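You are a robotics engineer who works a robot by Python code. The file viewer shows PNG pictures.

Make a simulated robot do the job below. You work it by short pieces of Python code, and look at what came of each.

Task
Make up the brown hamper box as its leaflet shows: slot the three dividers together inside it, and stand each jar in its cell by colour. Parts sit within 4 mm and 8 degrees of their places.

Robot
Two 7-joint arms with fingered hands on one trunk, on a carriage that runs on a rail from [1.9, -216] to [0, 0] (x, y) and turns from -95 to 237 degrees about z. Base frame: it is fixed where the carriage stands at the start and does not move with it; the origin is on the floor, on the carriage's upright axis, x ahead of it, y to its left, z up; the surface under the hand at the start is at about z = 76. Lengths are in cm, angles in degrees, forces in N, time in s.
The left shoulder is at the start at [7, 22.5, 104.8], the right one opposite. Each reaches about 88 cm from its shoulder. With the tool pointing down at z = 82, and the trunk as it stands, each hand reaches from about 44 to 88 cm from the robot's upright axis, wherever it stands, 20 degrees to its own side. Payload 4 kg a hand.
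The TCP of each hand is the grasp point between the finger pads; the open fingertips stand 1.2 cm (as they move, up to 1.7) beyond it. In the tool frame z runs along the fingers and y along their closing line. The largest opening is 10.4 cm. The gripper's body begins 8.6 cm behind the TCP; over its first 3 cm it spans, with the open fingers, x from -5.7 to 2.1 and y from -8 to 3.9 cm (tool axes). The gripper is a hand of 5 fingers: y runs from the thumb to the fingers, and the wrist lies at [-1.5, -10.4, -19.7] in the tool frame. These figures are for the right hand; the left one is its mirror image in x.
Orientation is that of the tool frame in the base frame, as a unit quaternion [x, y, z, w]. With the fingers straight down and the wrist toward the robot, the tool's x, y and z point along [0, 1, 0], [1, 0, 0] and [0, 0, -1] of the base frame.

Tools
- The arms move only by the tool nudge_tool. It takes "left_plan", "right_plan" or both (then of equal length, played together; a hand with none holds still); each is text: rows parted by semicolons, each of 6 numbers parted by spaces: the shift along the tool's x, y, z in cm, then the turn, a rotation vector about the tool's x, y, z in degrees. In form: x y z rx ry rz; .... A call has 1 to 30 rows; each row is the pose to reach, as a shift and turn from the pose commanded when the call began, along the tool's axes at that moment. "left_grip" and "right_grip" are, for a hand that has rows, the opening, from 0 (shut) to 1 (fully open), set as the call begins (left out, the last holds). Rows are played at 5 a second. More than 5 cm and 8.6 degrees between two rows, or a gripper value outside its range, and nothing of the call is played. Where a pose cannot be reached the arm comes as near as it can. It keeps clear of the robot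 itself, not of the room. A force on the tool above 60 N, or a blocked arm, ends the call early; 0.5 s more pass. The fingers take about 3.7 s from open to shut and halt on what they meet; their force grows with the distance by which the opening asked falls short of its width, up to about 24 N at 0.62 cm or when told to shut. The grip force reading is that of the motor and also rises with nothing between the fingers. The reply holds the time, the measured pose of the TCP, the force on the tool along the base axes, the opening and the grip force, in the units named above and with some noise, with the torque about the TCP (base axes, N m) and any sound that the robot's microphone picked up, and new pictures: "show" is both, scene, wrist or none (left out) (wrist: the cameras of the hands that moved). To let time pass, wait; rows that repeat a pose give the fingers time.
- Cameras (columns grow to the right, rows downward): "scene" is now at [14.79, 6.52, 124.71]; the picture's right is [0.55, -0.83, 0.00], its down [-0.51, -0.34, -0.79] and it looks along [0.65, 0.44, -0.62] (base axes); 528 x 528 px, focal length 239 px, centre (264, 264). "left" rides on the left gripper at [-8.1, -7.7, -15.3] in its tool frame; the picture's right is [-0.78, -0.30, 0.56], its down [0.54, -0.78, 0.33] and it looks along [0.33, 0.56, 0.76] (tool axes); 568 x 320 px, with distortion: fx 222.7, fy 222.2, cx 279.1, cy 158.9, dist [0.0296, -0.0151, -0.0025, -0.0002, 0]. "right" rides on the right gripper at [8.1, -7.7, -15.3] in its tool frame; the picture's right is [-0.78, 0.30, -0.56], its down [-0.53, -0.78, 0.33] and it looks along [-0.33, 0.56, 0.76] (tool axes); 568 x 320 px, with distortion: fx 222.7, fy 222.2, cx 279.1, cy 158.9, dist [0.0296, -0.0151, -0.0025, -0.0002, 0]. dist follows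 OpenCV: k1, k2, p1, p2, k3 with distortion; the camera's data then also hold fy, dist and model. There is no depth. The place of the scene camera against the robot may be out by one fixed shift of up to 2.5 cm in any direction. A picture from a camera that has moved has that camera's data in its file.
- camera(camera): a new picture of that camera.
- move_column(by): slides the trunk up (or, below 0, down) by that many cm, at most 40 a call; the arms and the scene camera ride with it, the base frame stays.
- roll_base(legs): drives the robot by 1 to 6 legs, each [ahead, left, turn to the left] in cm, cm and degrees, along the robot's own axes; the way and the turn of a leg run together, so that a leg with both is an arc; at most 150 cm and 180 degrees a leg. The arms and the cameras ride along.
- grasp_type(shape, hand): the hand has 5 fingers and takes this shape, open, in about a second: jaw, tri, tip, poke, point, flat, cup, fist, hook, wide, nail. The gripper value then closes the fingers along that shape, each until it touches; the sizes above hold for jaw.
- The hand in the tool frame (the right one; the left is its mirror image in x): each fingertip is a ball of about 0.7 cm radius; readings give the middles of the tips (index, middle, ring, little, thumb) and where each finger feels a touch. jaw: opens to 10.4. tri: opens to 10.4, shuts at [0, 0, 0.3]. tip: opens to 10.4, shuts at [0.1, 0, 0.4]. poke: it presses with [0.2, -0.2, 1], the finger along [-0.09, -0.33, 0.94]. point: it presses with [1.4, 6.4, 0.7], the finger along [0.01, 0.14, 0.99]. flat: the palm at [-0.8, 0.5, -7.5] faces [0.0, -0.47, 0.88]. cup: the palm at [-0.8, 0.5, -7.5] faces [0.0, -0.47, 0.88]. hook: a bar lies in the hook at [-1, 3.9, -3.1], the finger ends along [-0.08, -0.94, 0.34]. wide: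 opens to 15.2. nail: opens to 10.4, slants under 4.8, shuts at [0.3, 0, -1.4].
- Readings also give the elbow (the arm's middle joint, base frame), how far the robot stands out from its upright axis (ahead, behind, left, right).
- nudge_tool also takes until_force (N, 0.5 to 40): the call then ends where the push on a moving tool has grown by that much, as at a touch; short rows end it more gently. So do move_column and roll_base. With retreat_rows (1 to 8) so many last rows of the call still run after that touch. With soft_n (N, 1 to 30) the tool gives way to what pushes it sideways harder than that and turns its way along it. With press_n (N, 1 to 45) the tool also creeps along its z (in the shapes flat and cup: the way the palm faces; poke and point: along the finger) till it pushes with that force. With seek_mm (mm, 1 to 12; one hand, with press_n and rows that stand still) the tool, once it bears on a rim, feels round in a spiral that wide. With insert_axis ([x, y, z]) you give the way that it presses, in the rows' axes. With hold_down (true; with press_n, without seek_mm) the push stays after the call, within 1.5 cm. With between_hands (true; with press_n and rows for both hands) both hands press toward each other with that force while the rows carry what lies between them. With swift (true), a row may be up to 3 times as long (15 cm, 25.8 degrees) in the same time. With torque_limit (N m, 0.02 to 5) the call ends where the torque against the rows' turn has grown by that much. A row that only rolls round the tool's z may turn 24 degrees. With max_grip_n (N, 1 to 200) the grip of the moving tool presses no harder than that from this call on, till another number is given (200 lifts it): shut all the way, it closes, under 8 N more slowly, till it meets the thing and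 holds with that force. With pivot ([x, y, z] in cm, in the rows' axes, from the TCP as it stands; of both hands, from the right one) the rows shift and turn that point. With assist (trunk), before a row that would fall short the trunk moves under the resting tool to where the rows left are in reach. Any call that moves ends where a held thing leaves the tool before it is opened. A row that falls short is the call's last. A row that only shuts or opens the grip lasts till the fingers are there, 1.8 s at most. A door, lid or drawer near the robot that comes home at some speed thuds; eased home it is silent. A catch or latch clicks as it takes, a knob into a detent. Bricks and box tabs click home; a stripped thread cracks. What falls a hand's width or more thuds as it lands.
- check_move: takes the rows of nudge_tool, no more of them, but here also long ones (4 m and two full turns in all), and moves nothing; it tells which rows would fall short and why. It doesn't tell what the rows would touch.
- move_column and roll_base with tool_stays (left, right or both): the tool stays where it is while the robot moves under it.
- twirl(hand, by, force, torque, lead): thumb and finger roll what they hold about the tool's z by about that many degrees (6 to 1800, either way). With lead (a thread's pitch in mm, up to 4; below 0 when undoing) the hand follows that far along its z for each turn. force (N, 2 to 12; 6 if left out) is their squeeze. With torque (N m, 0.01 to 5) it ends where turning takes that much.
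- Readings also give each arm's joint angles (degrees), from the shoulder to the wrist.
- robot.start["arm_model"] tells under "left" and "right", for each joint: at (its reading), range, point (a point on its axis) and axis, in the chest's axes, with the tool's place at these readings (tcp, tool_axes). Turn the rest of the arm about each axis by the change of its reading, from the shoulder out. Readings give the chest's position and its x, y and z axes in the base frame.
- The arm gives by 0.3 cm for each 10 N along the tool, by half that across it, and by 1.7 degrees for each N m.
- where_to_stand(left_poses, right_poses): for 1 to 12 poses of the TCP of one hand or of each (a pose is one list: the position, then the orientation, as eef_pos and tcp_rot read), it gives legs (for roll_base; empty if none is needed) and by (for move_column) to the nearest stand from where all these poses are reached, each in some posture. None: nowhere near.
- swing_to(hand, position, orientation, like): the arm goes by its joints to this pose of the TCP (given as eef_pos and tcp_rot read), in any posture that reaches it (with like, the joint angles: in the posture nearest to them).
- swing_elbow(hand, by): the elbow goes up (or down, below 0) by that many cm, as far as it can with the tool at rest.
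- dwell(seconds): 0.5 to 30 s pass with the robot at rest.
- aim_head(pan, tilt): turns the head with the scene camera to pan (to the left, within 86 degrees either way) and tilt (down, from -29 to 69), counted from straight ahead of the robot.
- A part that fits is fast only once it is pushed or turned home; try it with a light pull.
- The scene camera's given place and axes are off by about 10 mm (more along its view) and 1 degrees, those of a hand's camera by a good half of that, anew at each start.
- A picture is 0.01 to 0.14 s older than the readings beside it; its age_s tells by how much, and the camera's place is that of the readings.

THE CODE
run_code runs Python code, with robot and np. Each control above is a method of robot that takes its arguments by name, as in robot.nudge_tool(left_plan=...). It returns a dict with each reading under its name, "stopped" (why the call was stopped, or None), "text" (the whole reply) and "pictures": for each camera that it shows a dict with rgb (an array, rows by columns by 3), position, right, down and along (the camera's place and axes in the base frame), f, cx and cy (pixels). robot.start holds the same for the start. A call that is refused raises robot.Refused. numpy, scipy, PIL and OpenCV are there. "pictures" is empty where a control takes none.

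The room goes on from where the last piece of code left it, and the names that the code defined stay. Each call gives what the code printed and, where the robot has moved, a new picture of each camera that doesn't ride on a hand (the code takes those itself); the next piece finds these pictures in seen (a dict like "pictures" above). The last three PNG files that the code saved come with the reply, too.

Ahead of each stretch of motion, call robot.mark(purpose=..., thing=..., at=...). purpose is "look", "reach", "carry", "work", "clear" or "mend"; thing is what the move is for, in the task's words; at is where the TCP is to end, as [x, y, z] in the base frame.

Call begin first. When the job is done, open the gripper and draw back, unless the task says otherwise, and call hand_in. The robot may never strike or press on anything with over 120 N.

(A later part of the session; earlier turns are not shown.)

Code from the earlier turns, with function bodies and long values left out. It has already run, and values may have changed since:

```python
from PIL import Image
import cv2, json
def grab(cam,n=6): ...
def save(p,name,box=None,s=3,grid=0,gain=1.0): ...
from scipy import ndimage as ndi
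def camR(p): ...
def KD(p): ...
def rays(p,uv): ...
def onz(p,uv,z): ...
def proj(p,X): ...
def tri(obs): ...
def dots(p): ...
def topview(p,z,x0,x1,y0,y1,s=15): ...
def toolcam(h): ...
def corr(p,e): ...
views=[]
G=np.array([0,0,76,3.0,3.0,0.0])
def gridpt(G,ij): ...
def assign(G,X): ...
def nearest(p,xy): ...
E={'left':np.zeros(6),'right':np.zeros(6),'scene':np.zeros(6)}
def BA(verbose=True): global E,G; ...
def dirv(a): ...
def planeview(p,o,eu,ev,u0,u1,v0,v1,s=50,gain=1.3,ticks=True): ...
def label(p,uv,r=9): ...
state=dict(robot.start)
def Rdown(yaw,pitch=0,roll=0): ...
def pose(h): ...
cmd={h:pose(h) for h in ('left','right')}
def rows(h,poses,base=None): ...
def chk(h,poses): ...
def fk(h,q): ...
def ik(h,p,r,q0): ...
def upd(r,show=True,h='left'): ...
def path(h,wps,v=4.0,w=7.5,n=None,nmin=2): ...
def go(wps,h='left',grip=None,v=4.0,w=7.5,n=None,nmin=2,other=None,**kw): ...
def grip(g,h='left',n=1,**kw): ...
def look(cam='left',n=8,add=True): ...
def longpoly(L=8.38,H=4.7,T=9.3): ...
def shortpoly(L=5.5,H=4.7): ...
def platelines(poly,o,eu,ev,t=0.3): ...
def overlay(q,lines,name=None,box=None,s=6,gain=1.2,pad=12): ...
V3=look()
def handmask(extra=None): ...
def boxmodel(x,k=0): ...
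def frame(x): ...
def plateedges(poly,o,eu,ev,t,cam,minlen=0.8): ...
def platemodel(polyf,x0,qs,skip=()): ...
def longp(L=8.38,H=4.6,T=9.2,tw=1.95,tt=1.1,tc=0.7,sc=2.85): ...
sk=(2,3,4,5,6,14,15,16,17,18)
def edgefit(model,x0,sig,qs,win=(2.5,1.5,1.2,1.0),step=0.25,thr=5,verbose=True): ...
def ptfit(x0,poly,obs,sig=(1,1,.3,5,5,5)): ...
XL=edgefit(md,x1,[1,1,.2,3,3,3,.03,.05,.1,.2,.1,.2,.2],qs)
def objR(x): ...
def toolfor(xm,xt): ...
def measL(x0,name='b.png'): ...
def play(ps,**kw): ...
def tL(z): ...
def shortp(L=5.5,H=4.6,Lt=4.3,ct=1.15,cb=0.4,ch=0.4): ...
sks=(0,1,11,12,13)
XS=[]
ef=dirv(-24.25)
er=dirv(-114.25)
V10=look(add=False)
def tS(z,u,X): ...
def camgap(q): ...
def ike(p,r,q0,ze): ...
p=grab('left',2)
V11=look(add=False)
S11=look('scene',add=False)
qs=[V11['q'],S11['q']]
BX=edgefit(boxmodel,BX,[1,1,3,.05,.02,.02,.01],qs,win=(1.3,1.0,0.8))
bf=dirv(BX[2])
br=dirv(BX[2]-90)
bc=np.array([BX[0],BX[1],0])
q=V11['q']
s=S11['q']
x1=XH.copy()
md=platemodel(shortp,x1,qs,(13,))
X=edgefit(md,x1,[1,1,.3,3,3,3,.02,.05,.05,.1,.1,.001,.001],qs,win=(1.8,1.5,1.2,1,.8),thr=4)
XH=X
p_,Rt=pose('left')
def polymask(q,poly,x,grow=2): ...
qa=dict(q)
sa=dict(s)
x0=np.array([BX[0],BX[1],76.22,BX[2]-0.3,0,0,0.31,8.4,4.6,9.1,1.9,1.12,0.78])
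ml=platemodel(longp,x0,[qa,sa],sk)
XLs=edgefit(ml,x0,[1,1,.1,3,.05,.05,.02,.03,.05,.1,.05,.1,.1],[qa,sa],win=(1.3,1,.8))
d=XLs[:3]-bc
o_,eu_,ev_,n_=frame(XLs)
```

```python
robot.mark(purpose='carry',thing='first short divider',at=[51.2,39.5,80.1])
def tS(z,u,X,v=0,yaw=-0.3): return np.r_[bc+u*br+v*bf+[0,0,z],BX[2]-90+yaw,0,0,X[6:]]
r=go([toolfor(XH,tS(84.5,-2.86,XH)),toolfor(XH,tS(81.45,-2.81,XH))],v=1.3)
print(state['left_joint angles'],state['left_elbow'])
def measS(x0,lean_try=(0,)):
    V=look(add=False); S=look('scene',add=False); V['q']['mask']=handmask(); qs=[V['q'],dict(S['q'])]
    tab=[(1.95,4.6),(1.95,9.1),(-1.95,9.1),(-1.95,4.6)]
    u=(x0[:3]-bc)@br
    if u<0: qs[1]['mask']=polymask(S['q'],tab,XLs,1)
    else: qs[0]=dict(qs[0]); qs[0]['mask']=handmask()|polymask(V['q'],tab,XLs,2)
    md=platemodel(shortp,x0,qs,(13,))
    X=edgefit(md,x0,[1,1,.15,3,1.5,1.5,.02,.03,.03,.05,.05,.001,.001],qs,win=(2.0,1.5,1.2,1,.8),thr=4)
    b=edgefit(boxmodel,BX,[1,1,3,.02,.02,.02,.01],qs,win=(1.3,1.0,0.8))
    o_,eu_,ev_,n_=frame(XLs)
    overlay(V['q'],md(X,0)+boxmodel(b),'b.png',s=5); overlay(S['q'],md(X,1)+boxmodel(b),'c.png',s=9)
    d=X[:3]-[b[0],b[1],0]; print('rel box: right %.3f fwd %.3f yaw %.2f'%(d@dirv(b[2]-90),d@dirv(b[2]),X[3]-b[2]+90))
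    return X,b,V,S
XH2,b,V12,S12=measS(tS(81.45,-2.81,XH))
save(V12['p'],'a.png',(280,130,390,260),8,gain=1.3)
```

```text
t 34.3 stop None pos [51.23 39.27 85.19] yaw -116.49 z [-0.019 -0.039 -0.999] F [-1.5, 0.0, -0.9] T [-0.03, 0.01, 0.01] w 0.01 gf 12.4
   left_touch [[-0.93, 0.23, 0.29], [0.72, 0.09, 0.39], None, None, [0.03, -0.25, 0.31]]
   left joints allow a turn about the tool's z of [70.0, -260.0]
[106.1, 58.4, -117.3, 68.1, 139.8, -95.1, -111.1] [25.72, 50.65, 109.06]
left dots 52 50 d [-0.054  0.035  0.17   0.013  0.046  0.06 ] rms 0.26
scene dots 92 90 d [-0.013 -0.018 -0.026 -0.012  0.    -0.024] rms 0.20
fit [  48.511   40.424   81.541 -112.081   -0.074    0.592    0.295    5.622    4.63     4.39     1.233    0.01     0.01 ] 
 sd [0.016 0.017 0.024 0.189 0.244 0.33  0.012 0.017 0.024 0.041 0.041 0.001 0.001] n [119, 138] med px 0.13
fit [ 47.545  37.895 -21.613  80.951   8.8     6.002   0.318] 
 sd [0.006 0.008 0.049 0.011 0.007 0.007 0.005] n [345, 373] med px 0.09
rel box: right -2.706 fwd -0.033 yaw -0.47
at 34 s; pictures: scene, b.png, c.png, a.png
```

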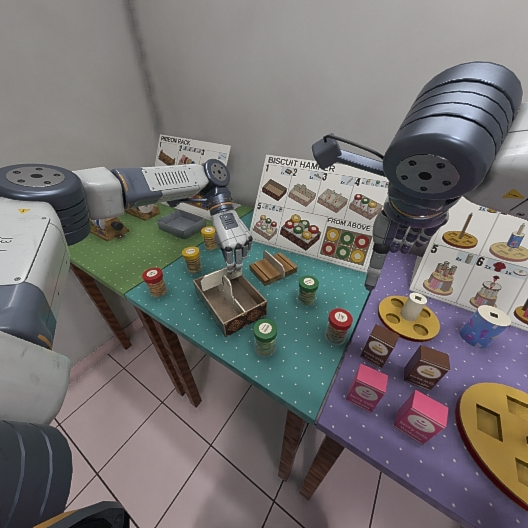

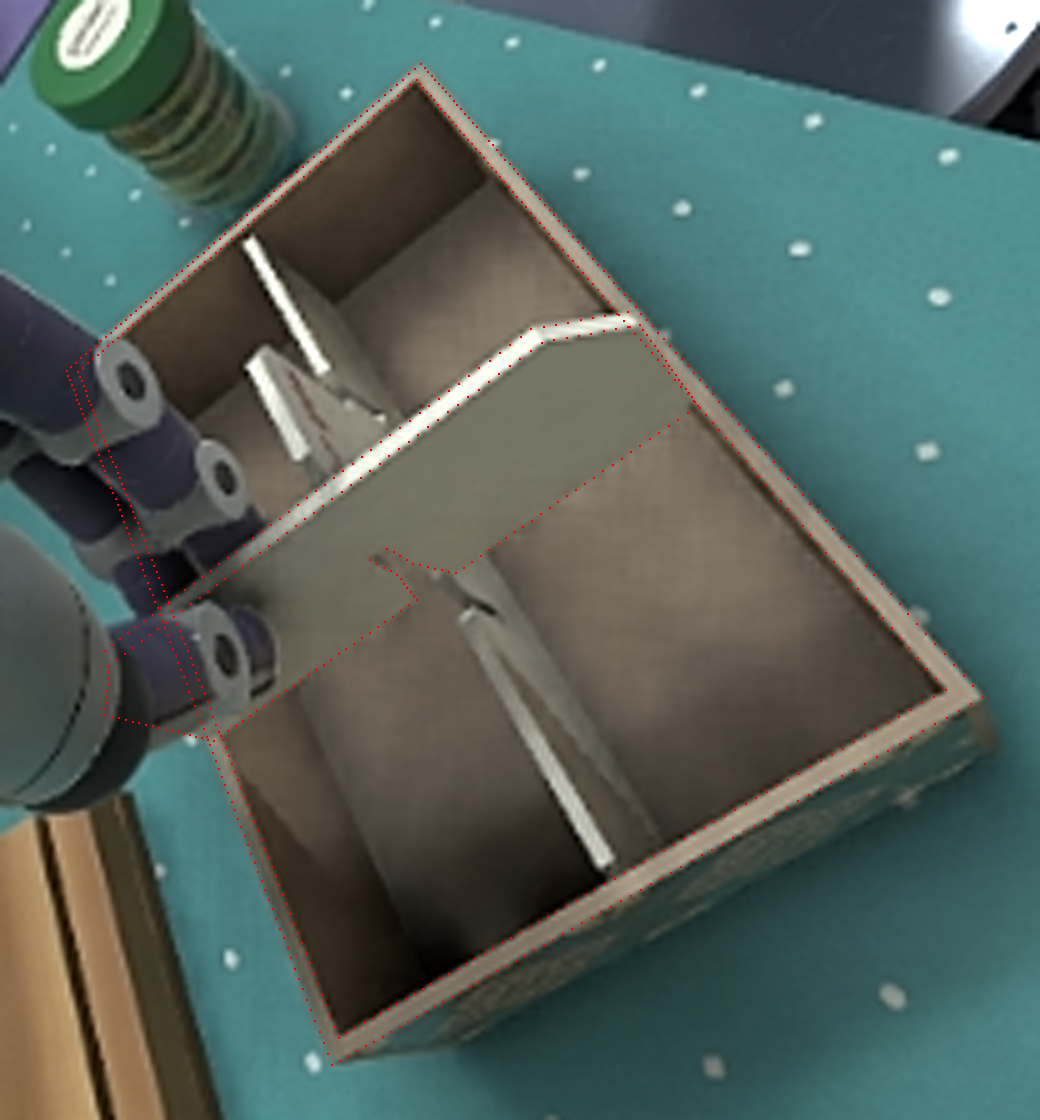

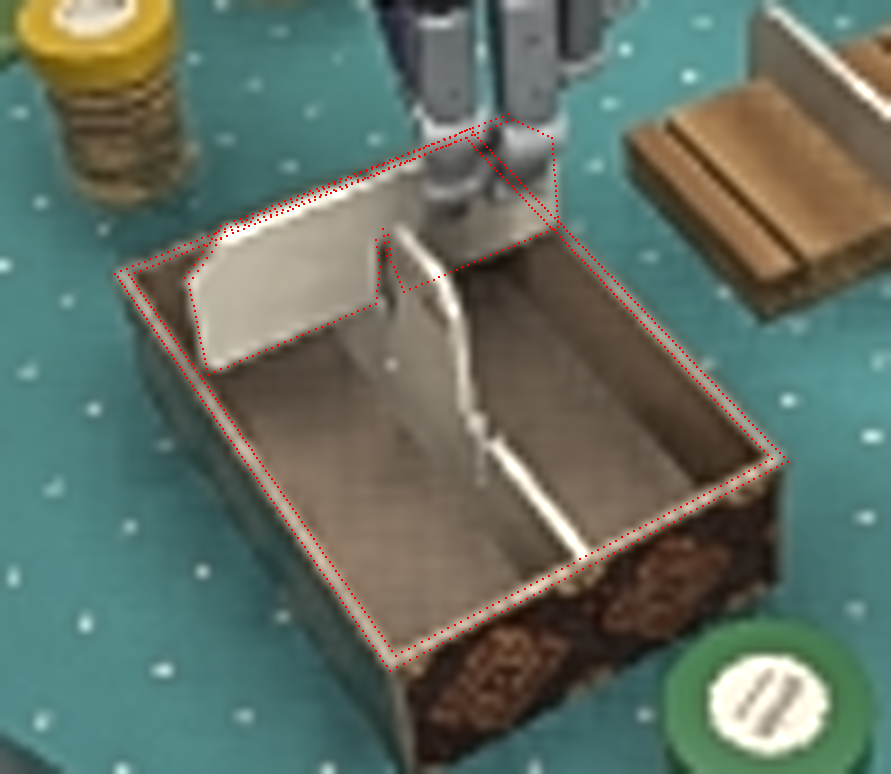

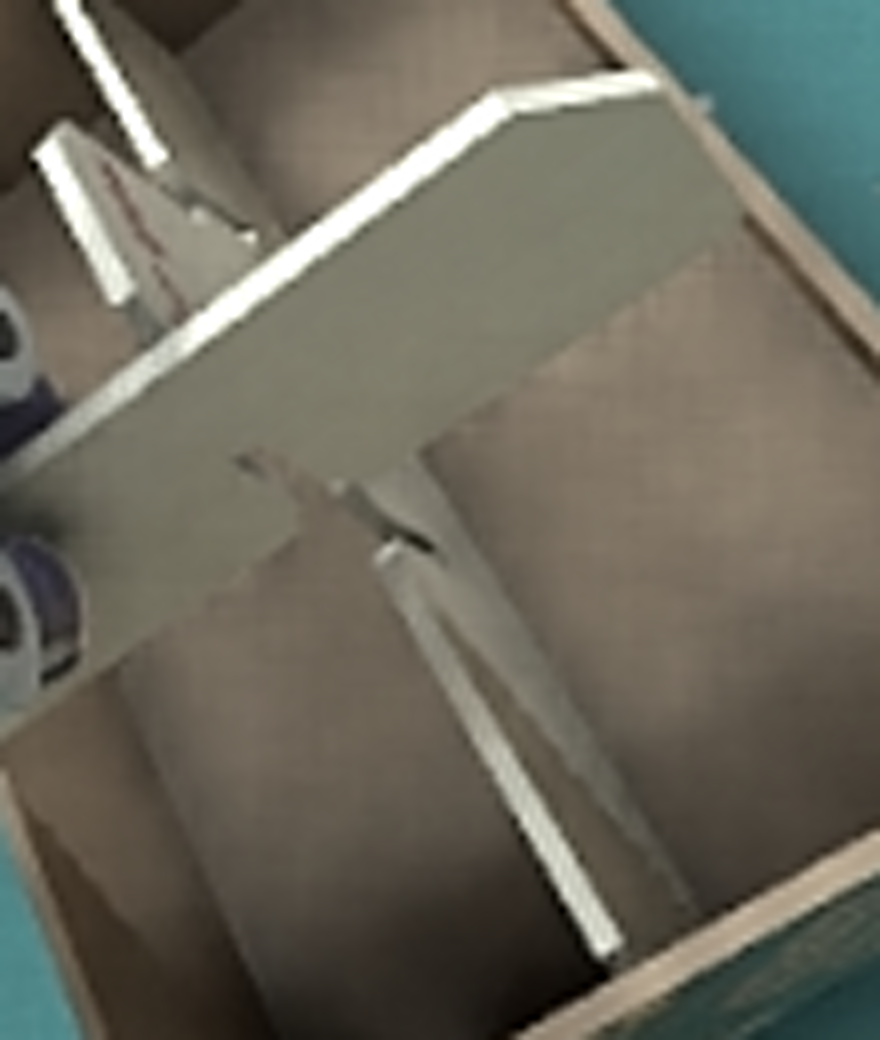

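```python
def tt(z):
    x=tS(z,-2.81,XH2); x[5]=0.25; return x
ps=[toolfor(XH2,tt(z)) for z in (81.45,81.25,81.0,80.75,80.5,80.2,79.8,79.4,79.0,78.7,78.4,78.1,77.7,77.3,76.9,76.6,76.4,76.28)]
r=play(ps,until_force=3)
XH3,b,V13,S13=measS(tt(XH2[2]+state['left_eef_pos'][2]-85.19))
save(V13['p'],'a.png',None,2,gain=1.2)
```

```text
t 38.4 stop None pos [51.12 39.4  80.05] yaw -116.50 z [-0.011 -0.038 -0.999] F [-0.7, 0.4, 3.1] T [0.01, -0.01, -0.01] w 0.01 gf 11.9
   left_touch [[-0.89, 0.2, 0.3], [0.84, 0.08, 0.44], None, None, [-0.02, -0.26, 0.29]]
   left joints allow a turn about the tool's z of [70.0, -260.0]
left dots 36 33 d [ 0.049 -0.009 -0.023 -0.018  0.     0.074] rms 0.27
scene dots 96 94 d [-0.042 -0.075 -0.022 -0.071  0.022 -0.042] rms 0.19
fit [  48.595   40.599   76.32  -112.49     0.274   -0.217    0.299    5.633    4.62     4.403    1.222    0.01     0.01 ] 
 sd [0.018 0.022 0.032 0.234 0.297 0.426 0.012 0.02  0.027 0.041 0.042 0.001 0.001] n [99, 108] med px 0.18
fit [ 47.514  37.911 -21.496  80.95    8.8     6.004   0.319] 
 sd [0.007 0.009 0.042 0.01  0.007 0.007 0.005] n [331, 347] med px 0.09
rel box: right -2.897 fwd 0.021 yaw -0.99
at 38 s; pictures: scene, b.png, c.png, a.png
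```

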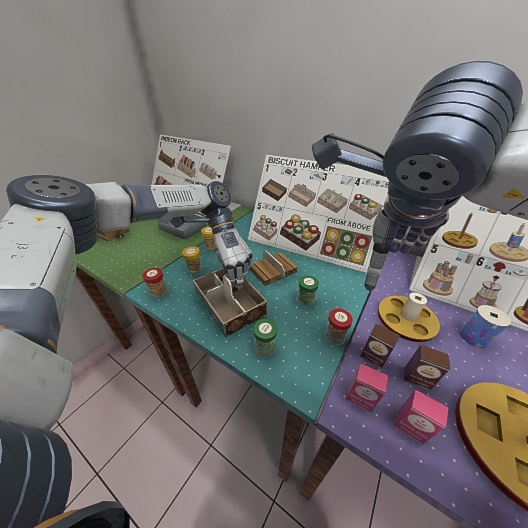

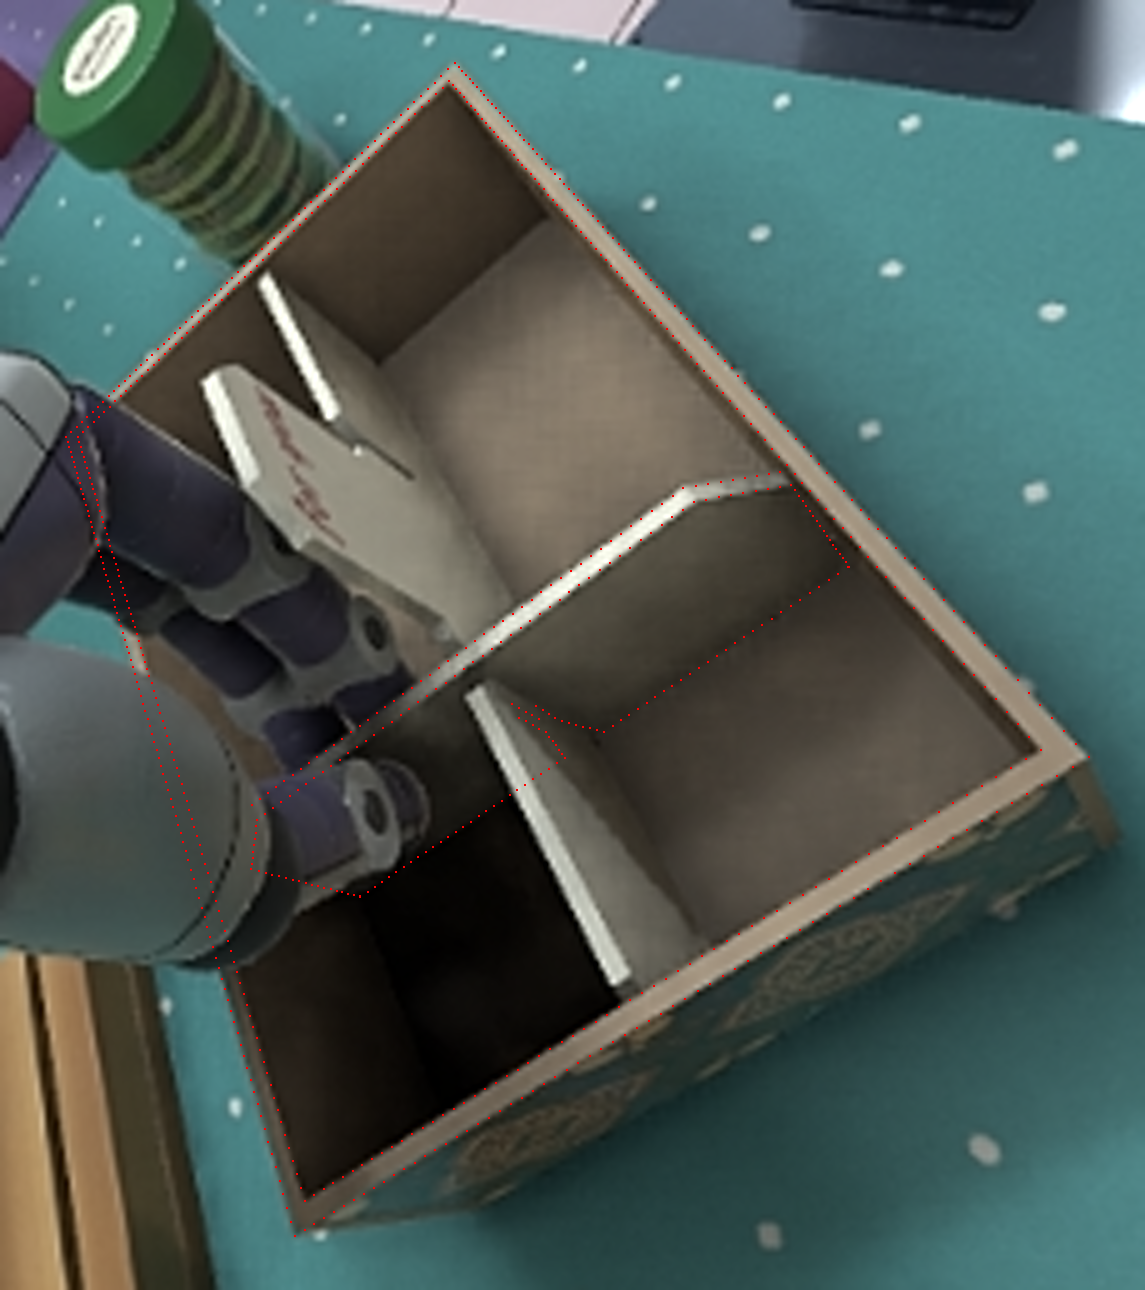

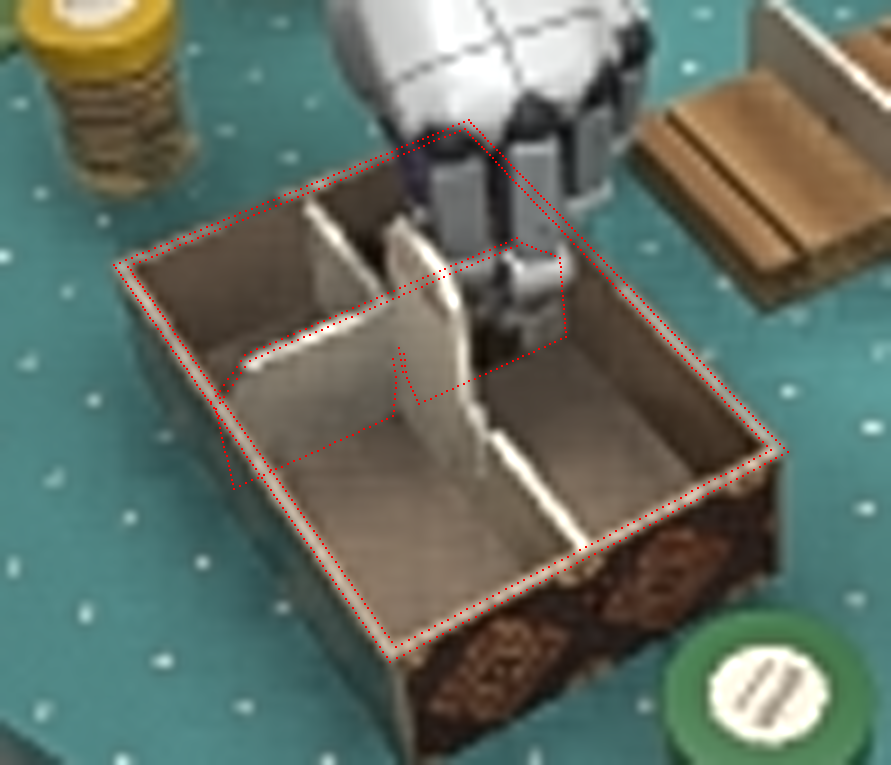

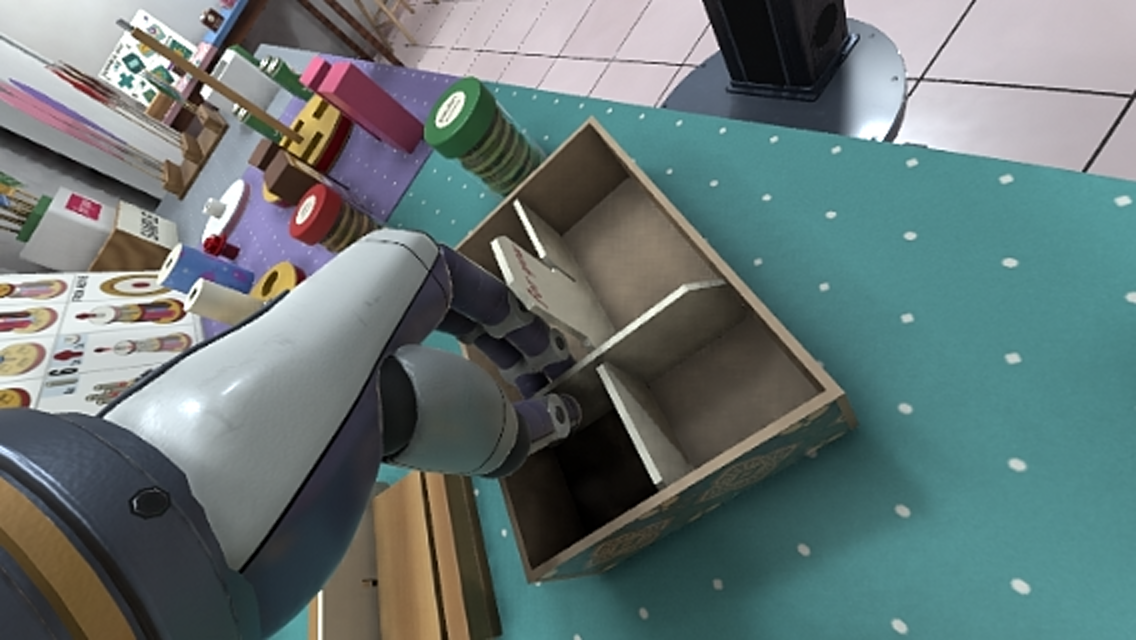

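```python
p0,r0=cmd['left']
robot.mark(purpose='clear',thing='first short divider',at=(p0+[0,0,8]).tolist())
r=grip(0.16)
Rg=Rdown(-27.5,pitch=-2)
g2=np.r_[XS[1][:2],80.4]-2.9*er+0.05*ef
robot.mark(purpose='reach',thing='second short divider',at=g2.tolist())
w=[(p0+[0,0,2.5]+0.1*bf,r0),(p0+[0,0,6]+0.8*bf,r0),(p0+[0,0,8.5]+4*bf,Rdown(-98,pitch=-2)),(g2+[0,0,6.5]-1.5*ef,Rdown(-36,pitch=-2)),(g2+[0,0,3.2],Rg),(g2+[0,0,2],Rg),(g2,Rg)]
r=go(w,grip=0.26,v=2.2); print(state['left_joint angles'],state['left_elbow'])
V14=look(add=False); VR=look('right',add=False); S14=look('scene',add=False)
md=platemodel(shortp,XS[1],[V14['q'],VR['q']],sks+(2,10))
overlay(V14['q'],md(XS[1],0),'a.png',pad=40,s=5); save(S14['p'],'b.png',(180,225,310,345),8)
```

```text
t 39.8 stop None pos [51.13 39.61 80.07] yaw -116.50 z [-0.011 -0.038 -0.999] F [0.8, 0.1, 0.1] T [-0.01, 0.03, 0.04] w 1.69 gf 0.0
   left_mean force [-0.09, 0.3, 0.94]
   right_mean force [0.2, 0.25, -0.06]
   left joints allow a turn about the tool's z of [70.0, -260.0]
  tips [[-0.87, 1.57, 0.39], [0.79, 1.56, 0.43], [2.44, -0.71, -5.61], [3.71, -0.68, -6.41], [-0.06, -1.68, 0.22]]
t 44.3 stop None pos [66.69 37.87 80.18] yaw -27.42 z [ 0.028 -0.018 -0.999] F [0.0, -0.1, 0.4] T [0.01, 0.01, 0.03] w 2.59 gf 0.1
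   left joints allow a turn about the tool's z of [60.0, -10.0]
[104.4, 55.2, -123.4, 73.0, 120.5, -35.4, -24.1] [27.12, 49.41, 108.84]
left dots 69 58 d [ 0.116 -0.062  0.018  0.006  0.002  0.067] rms 0.20
right dots 88 87 d [-0.006 -0.014 -0.013  0.005  0.006 -0.018] rms 0.15
scene dots 104 100 d [-0.021 -0.019 -0.017 -0.019  0.015 -0.018] rms 0.21
at 44 s; pictures: scene, a.png, b.png
```

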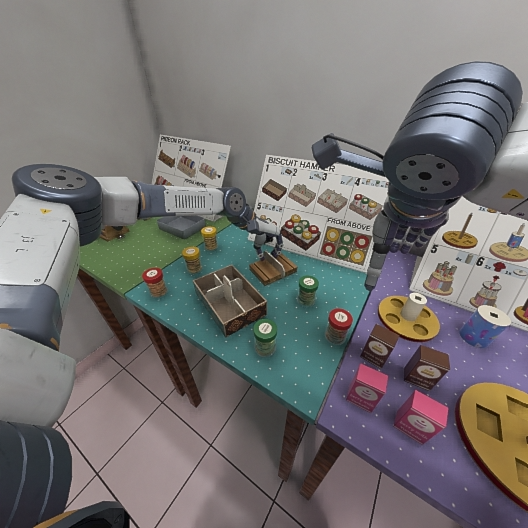

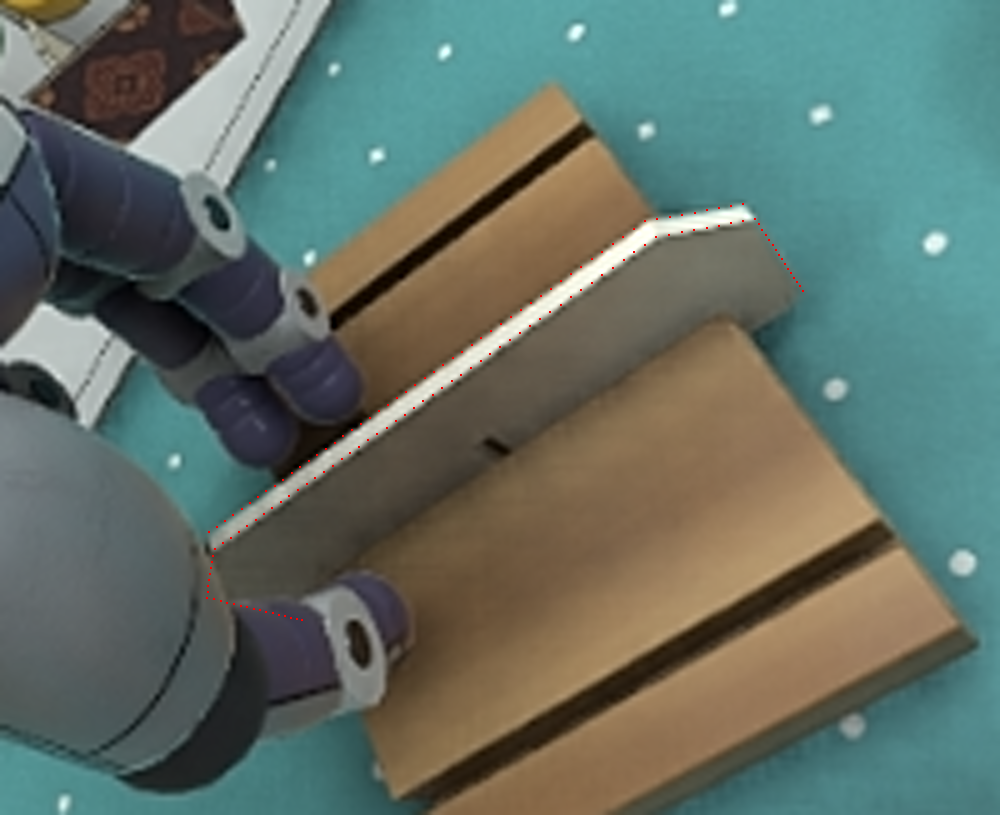

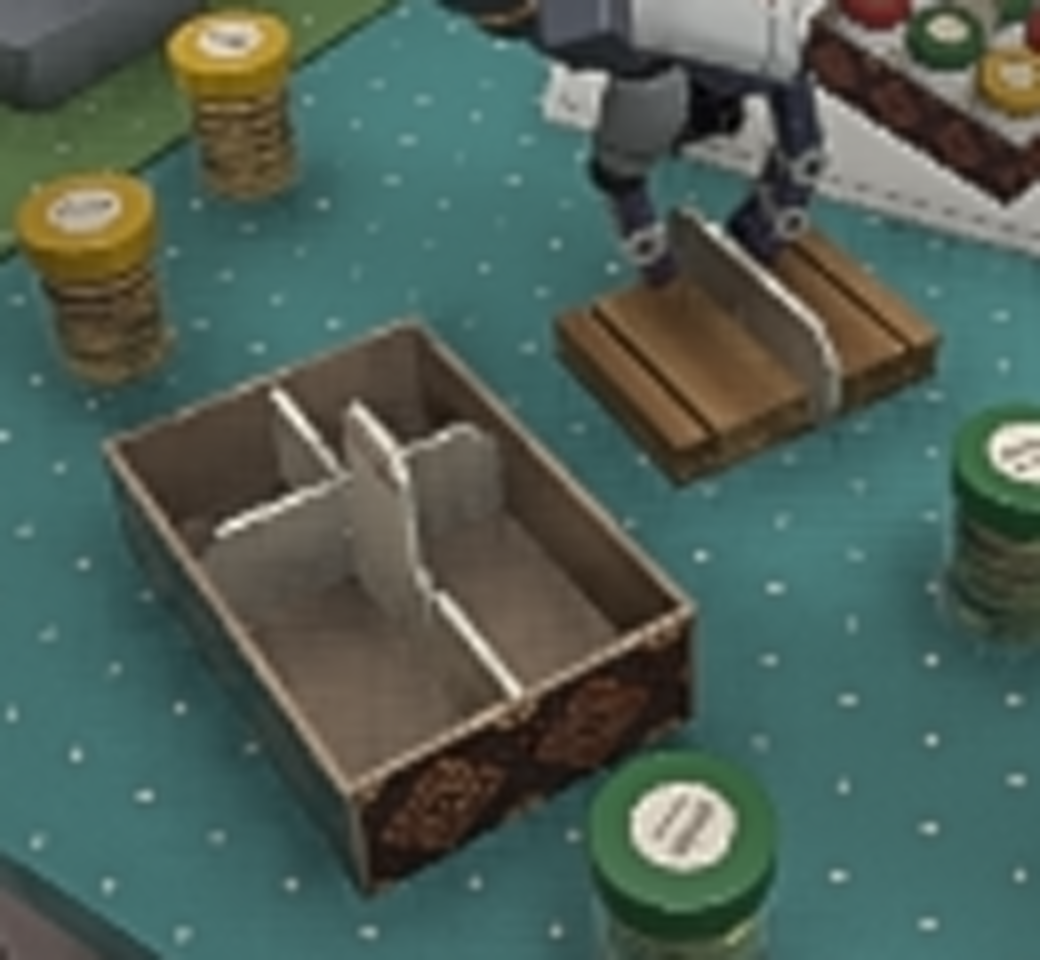

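```python
r=grip(0.0,max_grip_n=12)
pe,Re=toolfor(XS[1],tS(81.7,3.0,XS[1],yaw=-1.5)); print(pe)
w=[(g2+[0,0,2],Rg),(g2+[0,0,3.5],Rg),(g2+[-2,-1,6.6],Rdown(-45,pitch=-2)),(pe+[0,0,1.8]+4*bf+0.5*br,Rdown(-108,pitch=-2)),(pe+[0,0,1.0]+0.6*bf+0.2*br,Re),(pe,Re)]
c=chk('left',path('left',w,v=2.2))
if 'every row is in reach' in c['text']:
    robot.mark(purpose='carry',thing='second short divider',at=(pe-[0,0,5.4]).tolist())
    r=go(w,v=2.2); print(state['left_joint angles'],state['left_elbow'],camgap(np.array(state['left_joint angles'])))
    save(grab('left',2),'l.png',None,2)
    XH4,b,V15,S15=measS(tS(81.8,3.0,XH3))
```

```text
t 46.3 stop None pos [66.7  37.88 80.16] yaw -27.42 z [ 0.028 -0.018 -0.999] F [0.3, -0.4, -0.3] T [0.01, -0.01, 0.02] w 0.07 gf 11.8
   left_mean force [-0.08, -0.13, -0.01]
   left_touch [[-0.84, 0.08, 0.29], [0.9, 0.03, 0.47], None, None, [0.0, -0.17, 0.32]]
   right_mean force [0.07, 0.01, -0.03]
   left joints allow a turn about the tool's z of [60.0, -10.0]
  tips [[-0.77, 0.66, 0.33], [0.9, 0.55, 0.35], [2.54, -0.7, -6.1], [3.66, -0.69, -6.73], [-0.01, -0.83, 0.34]]
[49.085 33.898 85.506]
left every row is in reach
left fingertips at the last pose, as now bent (base frame): [[48.1, 33.8, 85.1], [49.6, 33.1, 85.0], [51.7, 33.7, 91.4], [52.7, 33.2, 92.0], [49.4, 34.7, 85.1]]
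t 50.1 stop None pos [49.03 34.03 85.48] yaw -116.23 z [-0.018 -0.026 -0.999] F [-0.2, -0.6, -0.1] T [0.0, 0.01, 0.03] w 0.07 gf 12.1
   left_touch [[-0.75, 0.16, 0.31], [0.78, 0.0, 0.33], None, None, [0.09, -0.19, 0.3]]
   left joints allow a turn about the tool's z of [90.0, -240.0]
[102.3, 61.7, -107.8, 81.6, 135.2, -90.3, -99.6] [24.54, 51.56, 108.08] 5.328546471997028
left dots 43 41 d [-0.097 -0.048  0.046 -0.17  -0.052  0.03 ] rms 0.23
scene dots 91 90 d [ 0.    -0.001 -0.016 -0.005 -0.002 -0.022] rms 0.22
fit [  46.39    35.184   82.126 -112.366   -0.271    0.698    0.299    5.63     4.615    4.408    1.229    0.01     0.01 ] 
 sd [0.019 0.016 0.024 0.207 0.252 0.342 0.012 0.019 0.024 0.041 0.041 0.001 0.001] n [104, 153] med px 0.13
fit [ 47.504  37.933 -21.424  80.944   8.804   6.004   0.318] 
 sd [0.006 0.007 0.052 0.012 0.008 0.006 0.005] n [283, 354] med px 0.08
rel box: right 2.966 fwd -0.033 yaw -0.94
at 50 s; pictures: scene, l.png, b.png, c.png
```

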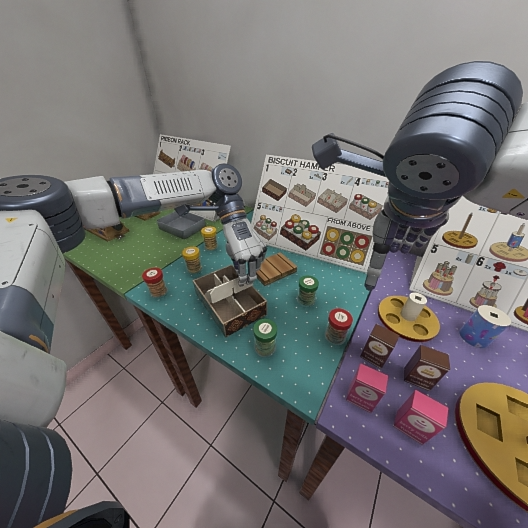

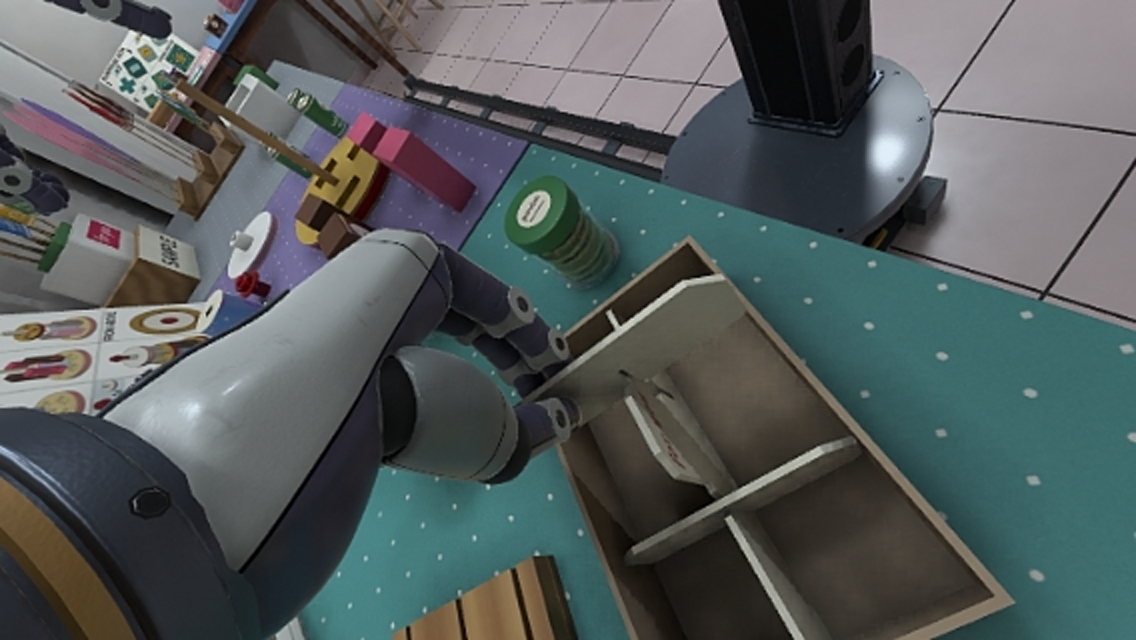

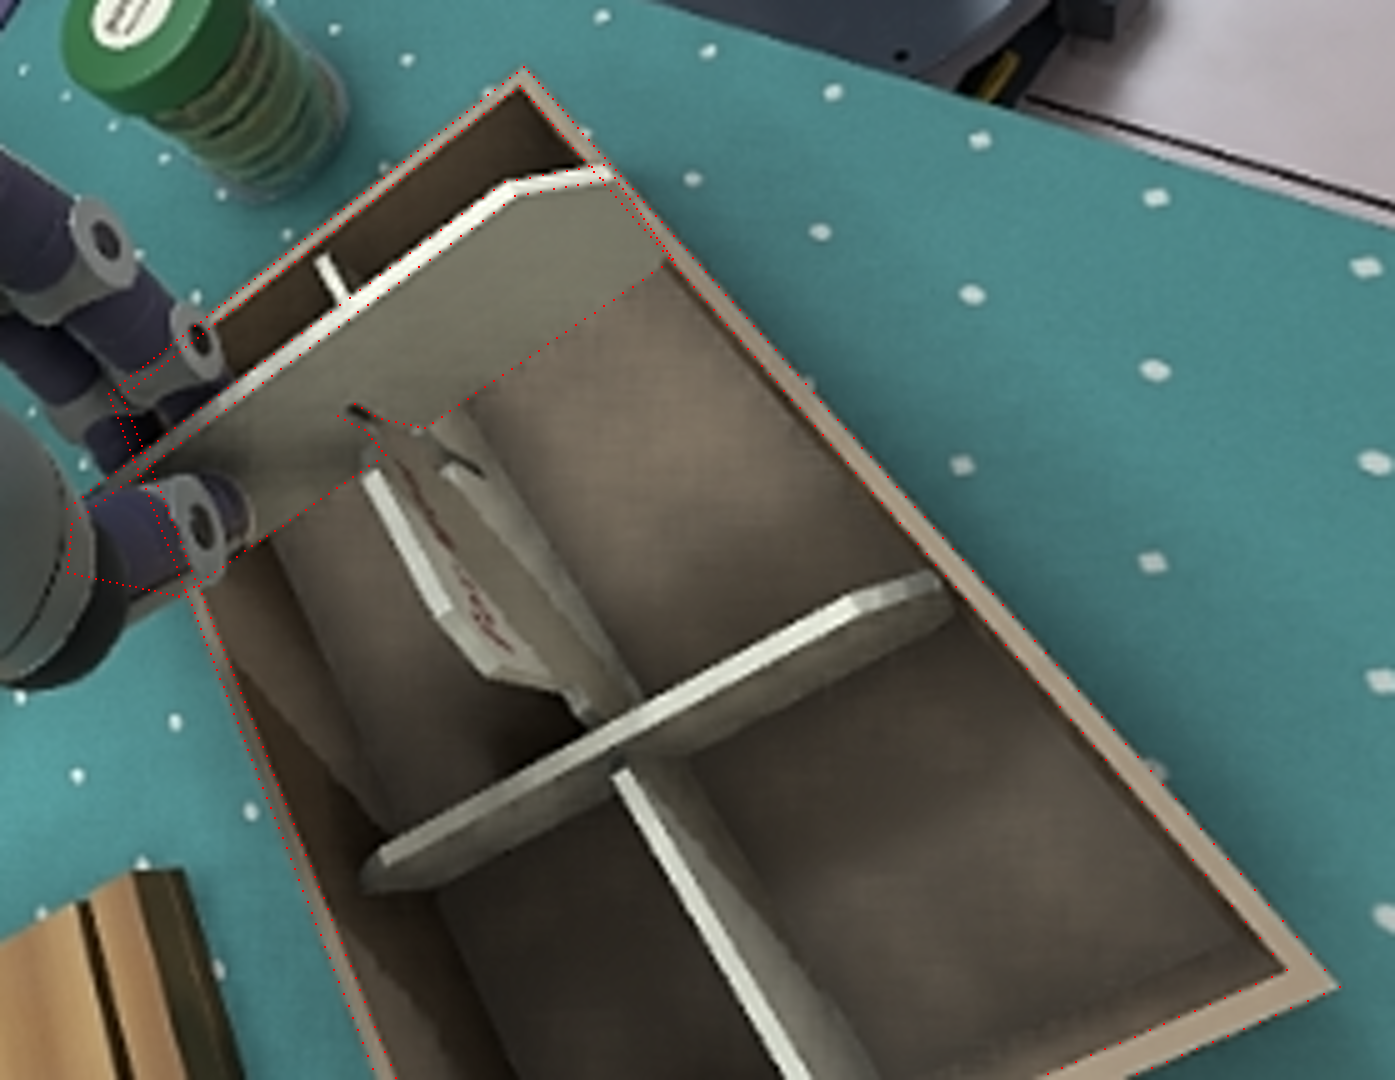

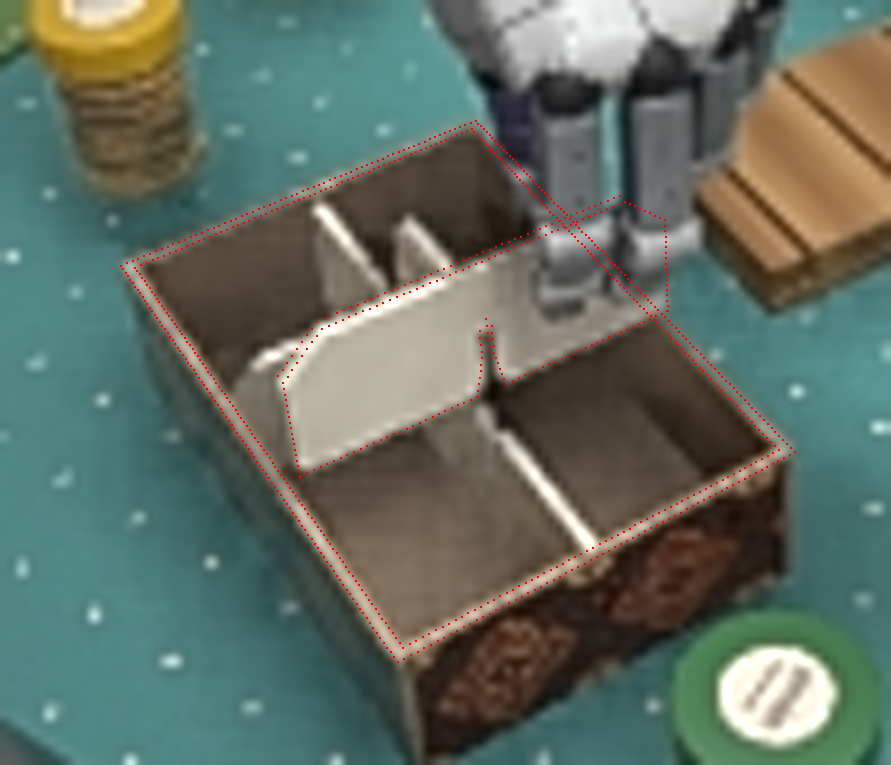

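```python
BX=b.copy(); bf=dirv(BX[2]); br=dirv(BX[2]-90); bc=np.array([BX[0],BX[1],0])
q=V15['q']; s=S15['q']
qa=dict(q); qa['mask']=handmask()|polymask(q,shortp(*XH4[7:]),XH4); sa=dict(s); sa['mask']=polymask(s,shortp(*XH4[7:]),XH4)
def rel(X): d=X[:3]-bc; return 'right %.2f fwd %.2f z %.2f yaw %.2f lean %.2f roll %.2f'%(d@br,d@bf,X[2],(X[3]-BX[2]+45)%90-45,X[4],X[5])
x0=XLs.copy(); x0[2]=76.25; x0[7]=8.36; x0[8]=4.6
ml=platemodel(longp,x0,[qa,sa],sk)
XLs=edgefit(ml,x0,[1,1,.05,3,1,.05,.02,.03,.05,.1,.05,.1,.1],[qa,sa],win=(1.5,1,.8)); print(rel(XLs))
x0=XH3.copy(); m1=platemodel(shortp,x0,[qa,sa],sks)
X1=edgefit(m1,x0,[1,1,.05,3,1.5,.1,.02,.03,.03,.05,.05,.001,.001],[qa,sa],win=(2,1.5,1,.8)); print(rel(X1))
o_,eu_,ev_,n_=frame(XLs)
overlay(q,platelines(longp(*XLs[7:]),o_,eu_,ev_)+m1(X1,0),'a.png',s=7);
```

```text
fit [ 47.48   37.916  76.239 -21.994  -0.327   0.001   0.317   8.366   4.576   9.051   1.985   1.108   0.786] 
 sd [0.017 0.03  0.043 0.079 0.153 0.05  0.01  0.029 0.039 0.066 0.025 0.085 0.083] n [128, 134] med px 0.10
right 0.02 fwd -0.02 z 76.24 yaw -0.57 lean -0.33 roll 0.00
fit [  48.556   40.63    76.305 -112.627    0.766   -0.22     0.308    5.617    4.617    4.397    1.228    0.01     0.01 ] 
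 sd [0.02  0.015 0.044 0.078 0.156 0.099 0.009 0.021 0.029 0.045 0.046 0.001 0.001] n [156, 18] med px 0.06
right -2.90 fwd -0.01 z 76.31 yaw -1.20 lean 0.77 roll -0.22
at 50 s; pictures: a.png
```

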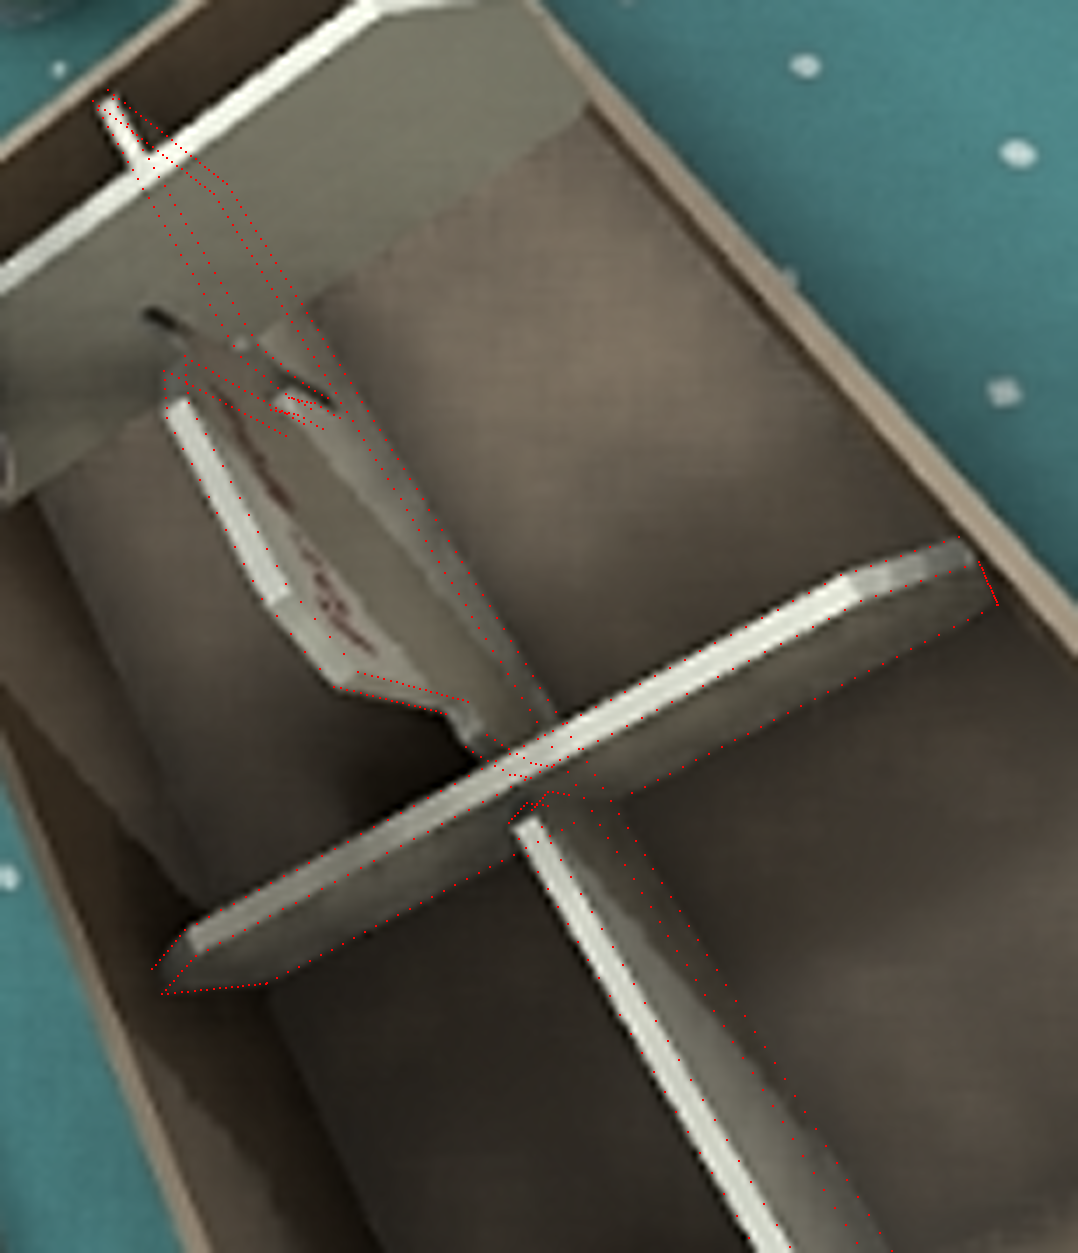

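```python
z0=state['left_eef_pos'][2]
def tt(z):
    x=tS(z,2.87,XH4,v=-0.02,yaw=-0.1); x[5]=0.25; return x
ps=[toolfor(XH4,tt(z)) for z in (81.9,81.55,81.25,81.0,80.75,80.5,80.2,79.8,79.4,79.0,78.7,78.4,78.1,77.7,77.3,76.9,76.6,76.4,76.28)]
r=play(ps,until_force=3)
XH5,b,V16,S16=measS(tt(XH4[2]+state['left_eef_pos'][2]-z0))
```

```text
t 54.8 stop stopped in row 19 (left hand): the force on the tool changed by as much as was asked; the commanded pose now lies on the row's line, as far along as the tool got pos [49.05 34.04 79.64] yaw -115.77 z [-0.01  -0.024 -1.   ] F [-0.2, 0.1, 1.1] T [0.0, -0.03, -0.03] w 0.02 gf 12.0
   left_touch [[-0.81, 0.13, 0.35], [0.8, 0.02, 0.3], None, None, [0.11, -0.25, 0.3]]
   left joints allow a turn about the tool's z of [90.0, -240.0]
   stopped in row 19 (left hand) the force on the tool changed by as much as was asked; the commanded pose now lies on the row's line, as far along as the tool got
  cmd reset; wanted [49.119 34.017 79.682]
left dots 33 27 d [-0.031 -0.119  0.102 -0.074  0.016 -0.031] rms 0.26
scene dots 97 94 d [ 0.018  0.03  -0.011  0.023 -0.017 -0.008] rms 0.20
fit [  46.328   35.399   76.332 -112.121    1.114    0.807    0.3      5.64     4.61     4.391    1.256    0.01     0.01 ] 
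 sd [0.023 0.035 0.033 0.307 0.432 0.474 0.013 0.024 0.027 0.041 0.044 0.001 0.001] n [72, 102] med px 0.22
fit [ 47.501  37.905 -21.431  80.95    8.789   6.007   0.318] 
 sd [0.008 0.016 0.04  0.011 0.015 0.006 0.005] n [236, 350] med px 0.08
rel box: right 2.761 fwd -0.177 yaw -0.69
at 55 s; pictures: scene, b.png, c.png
```

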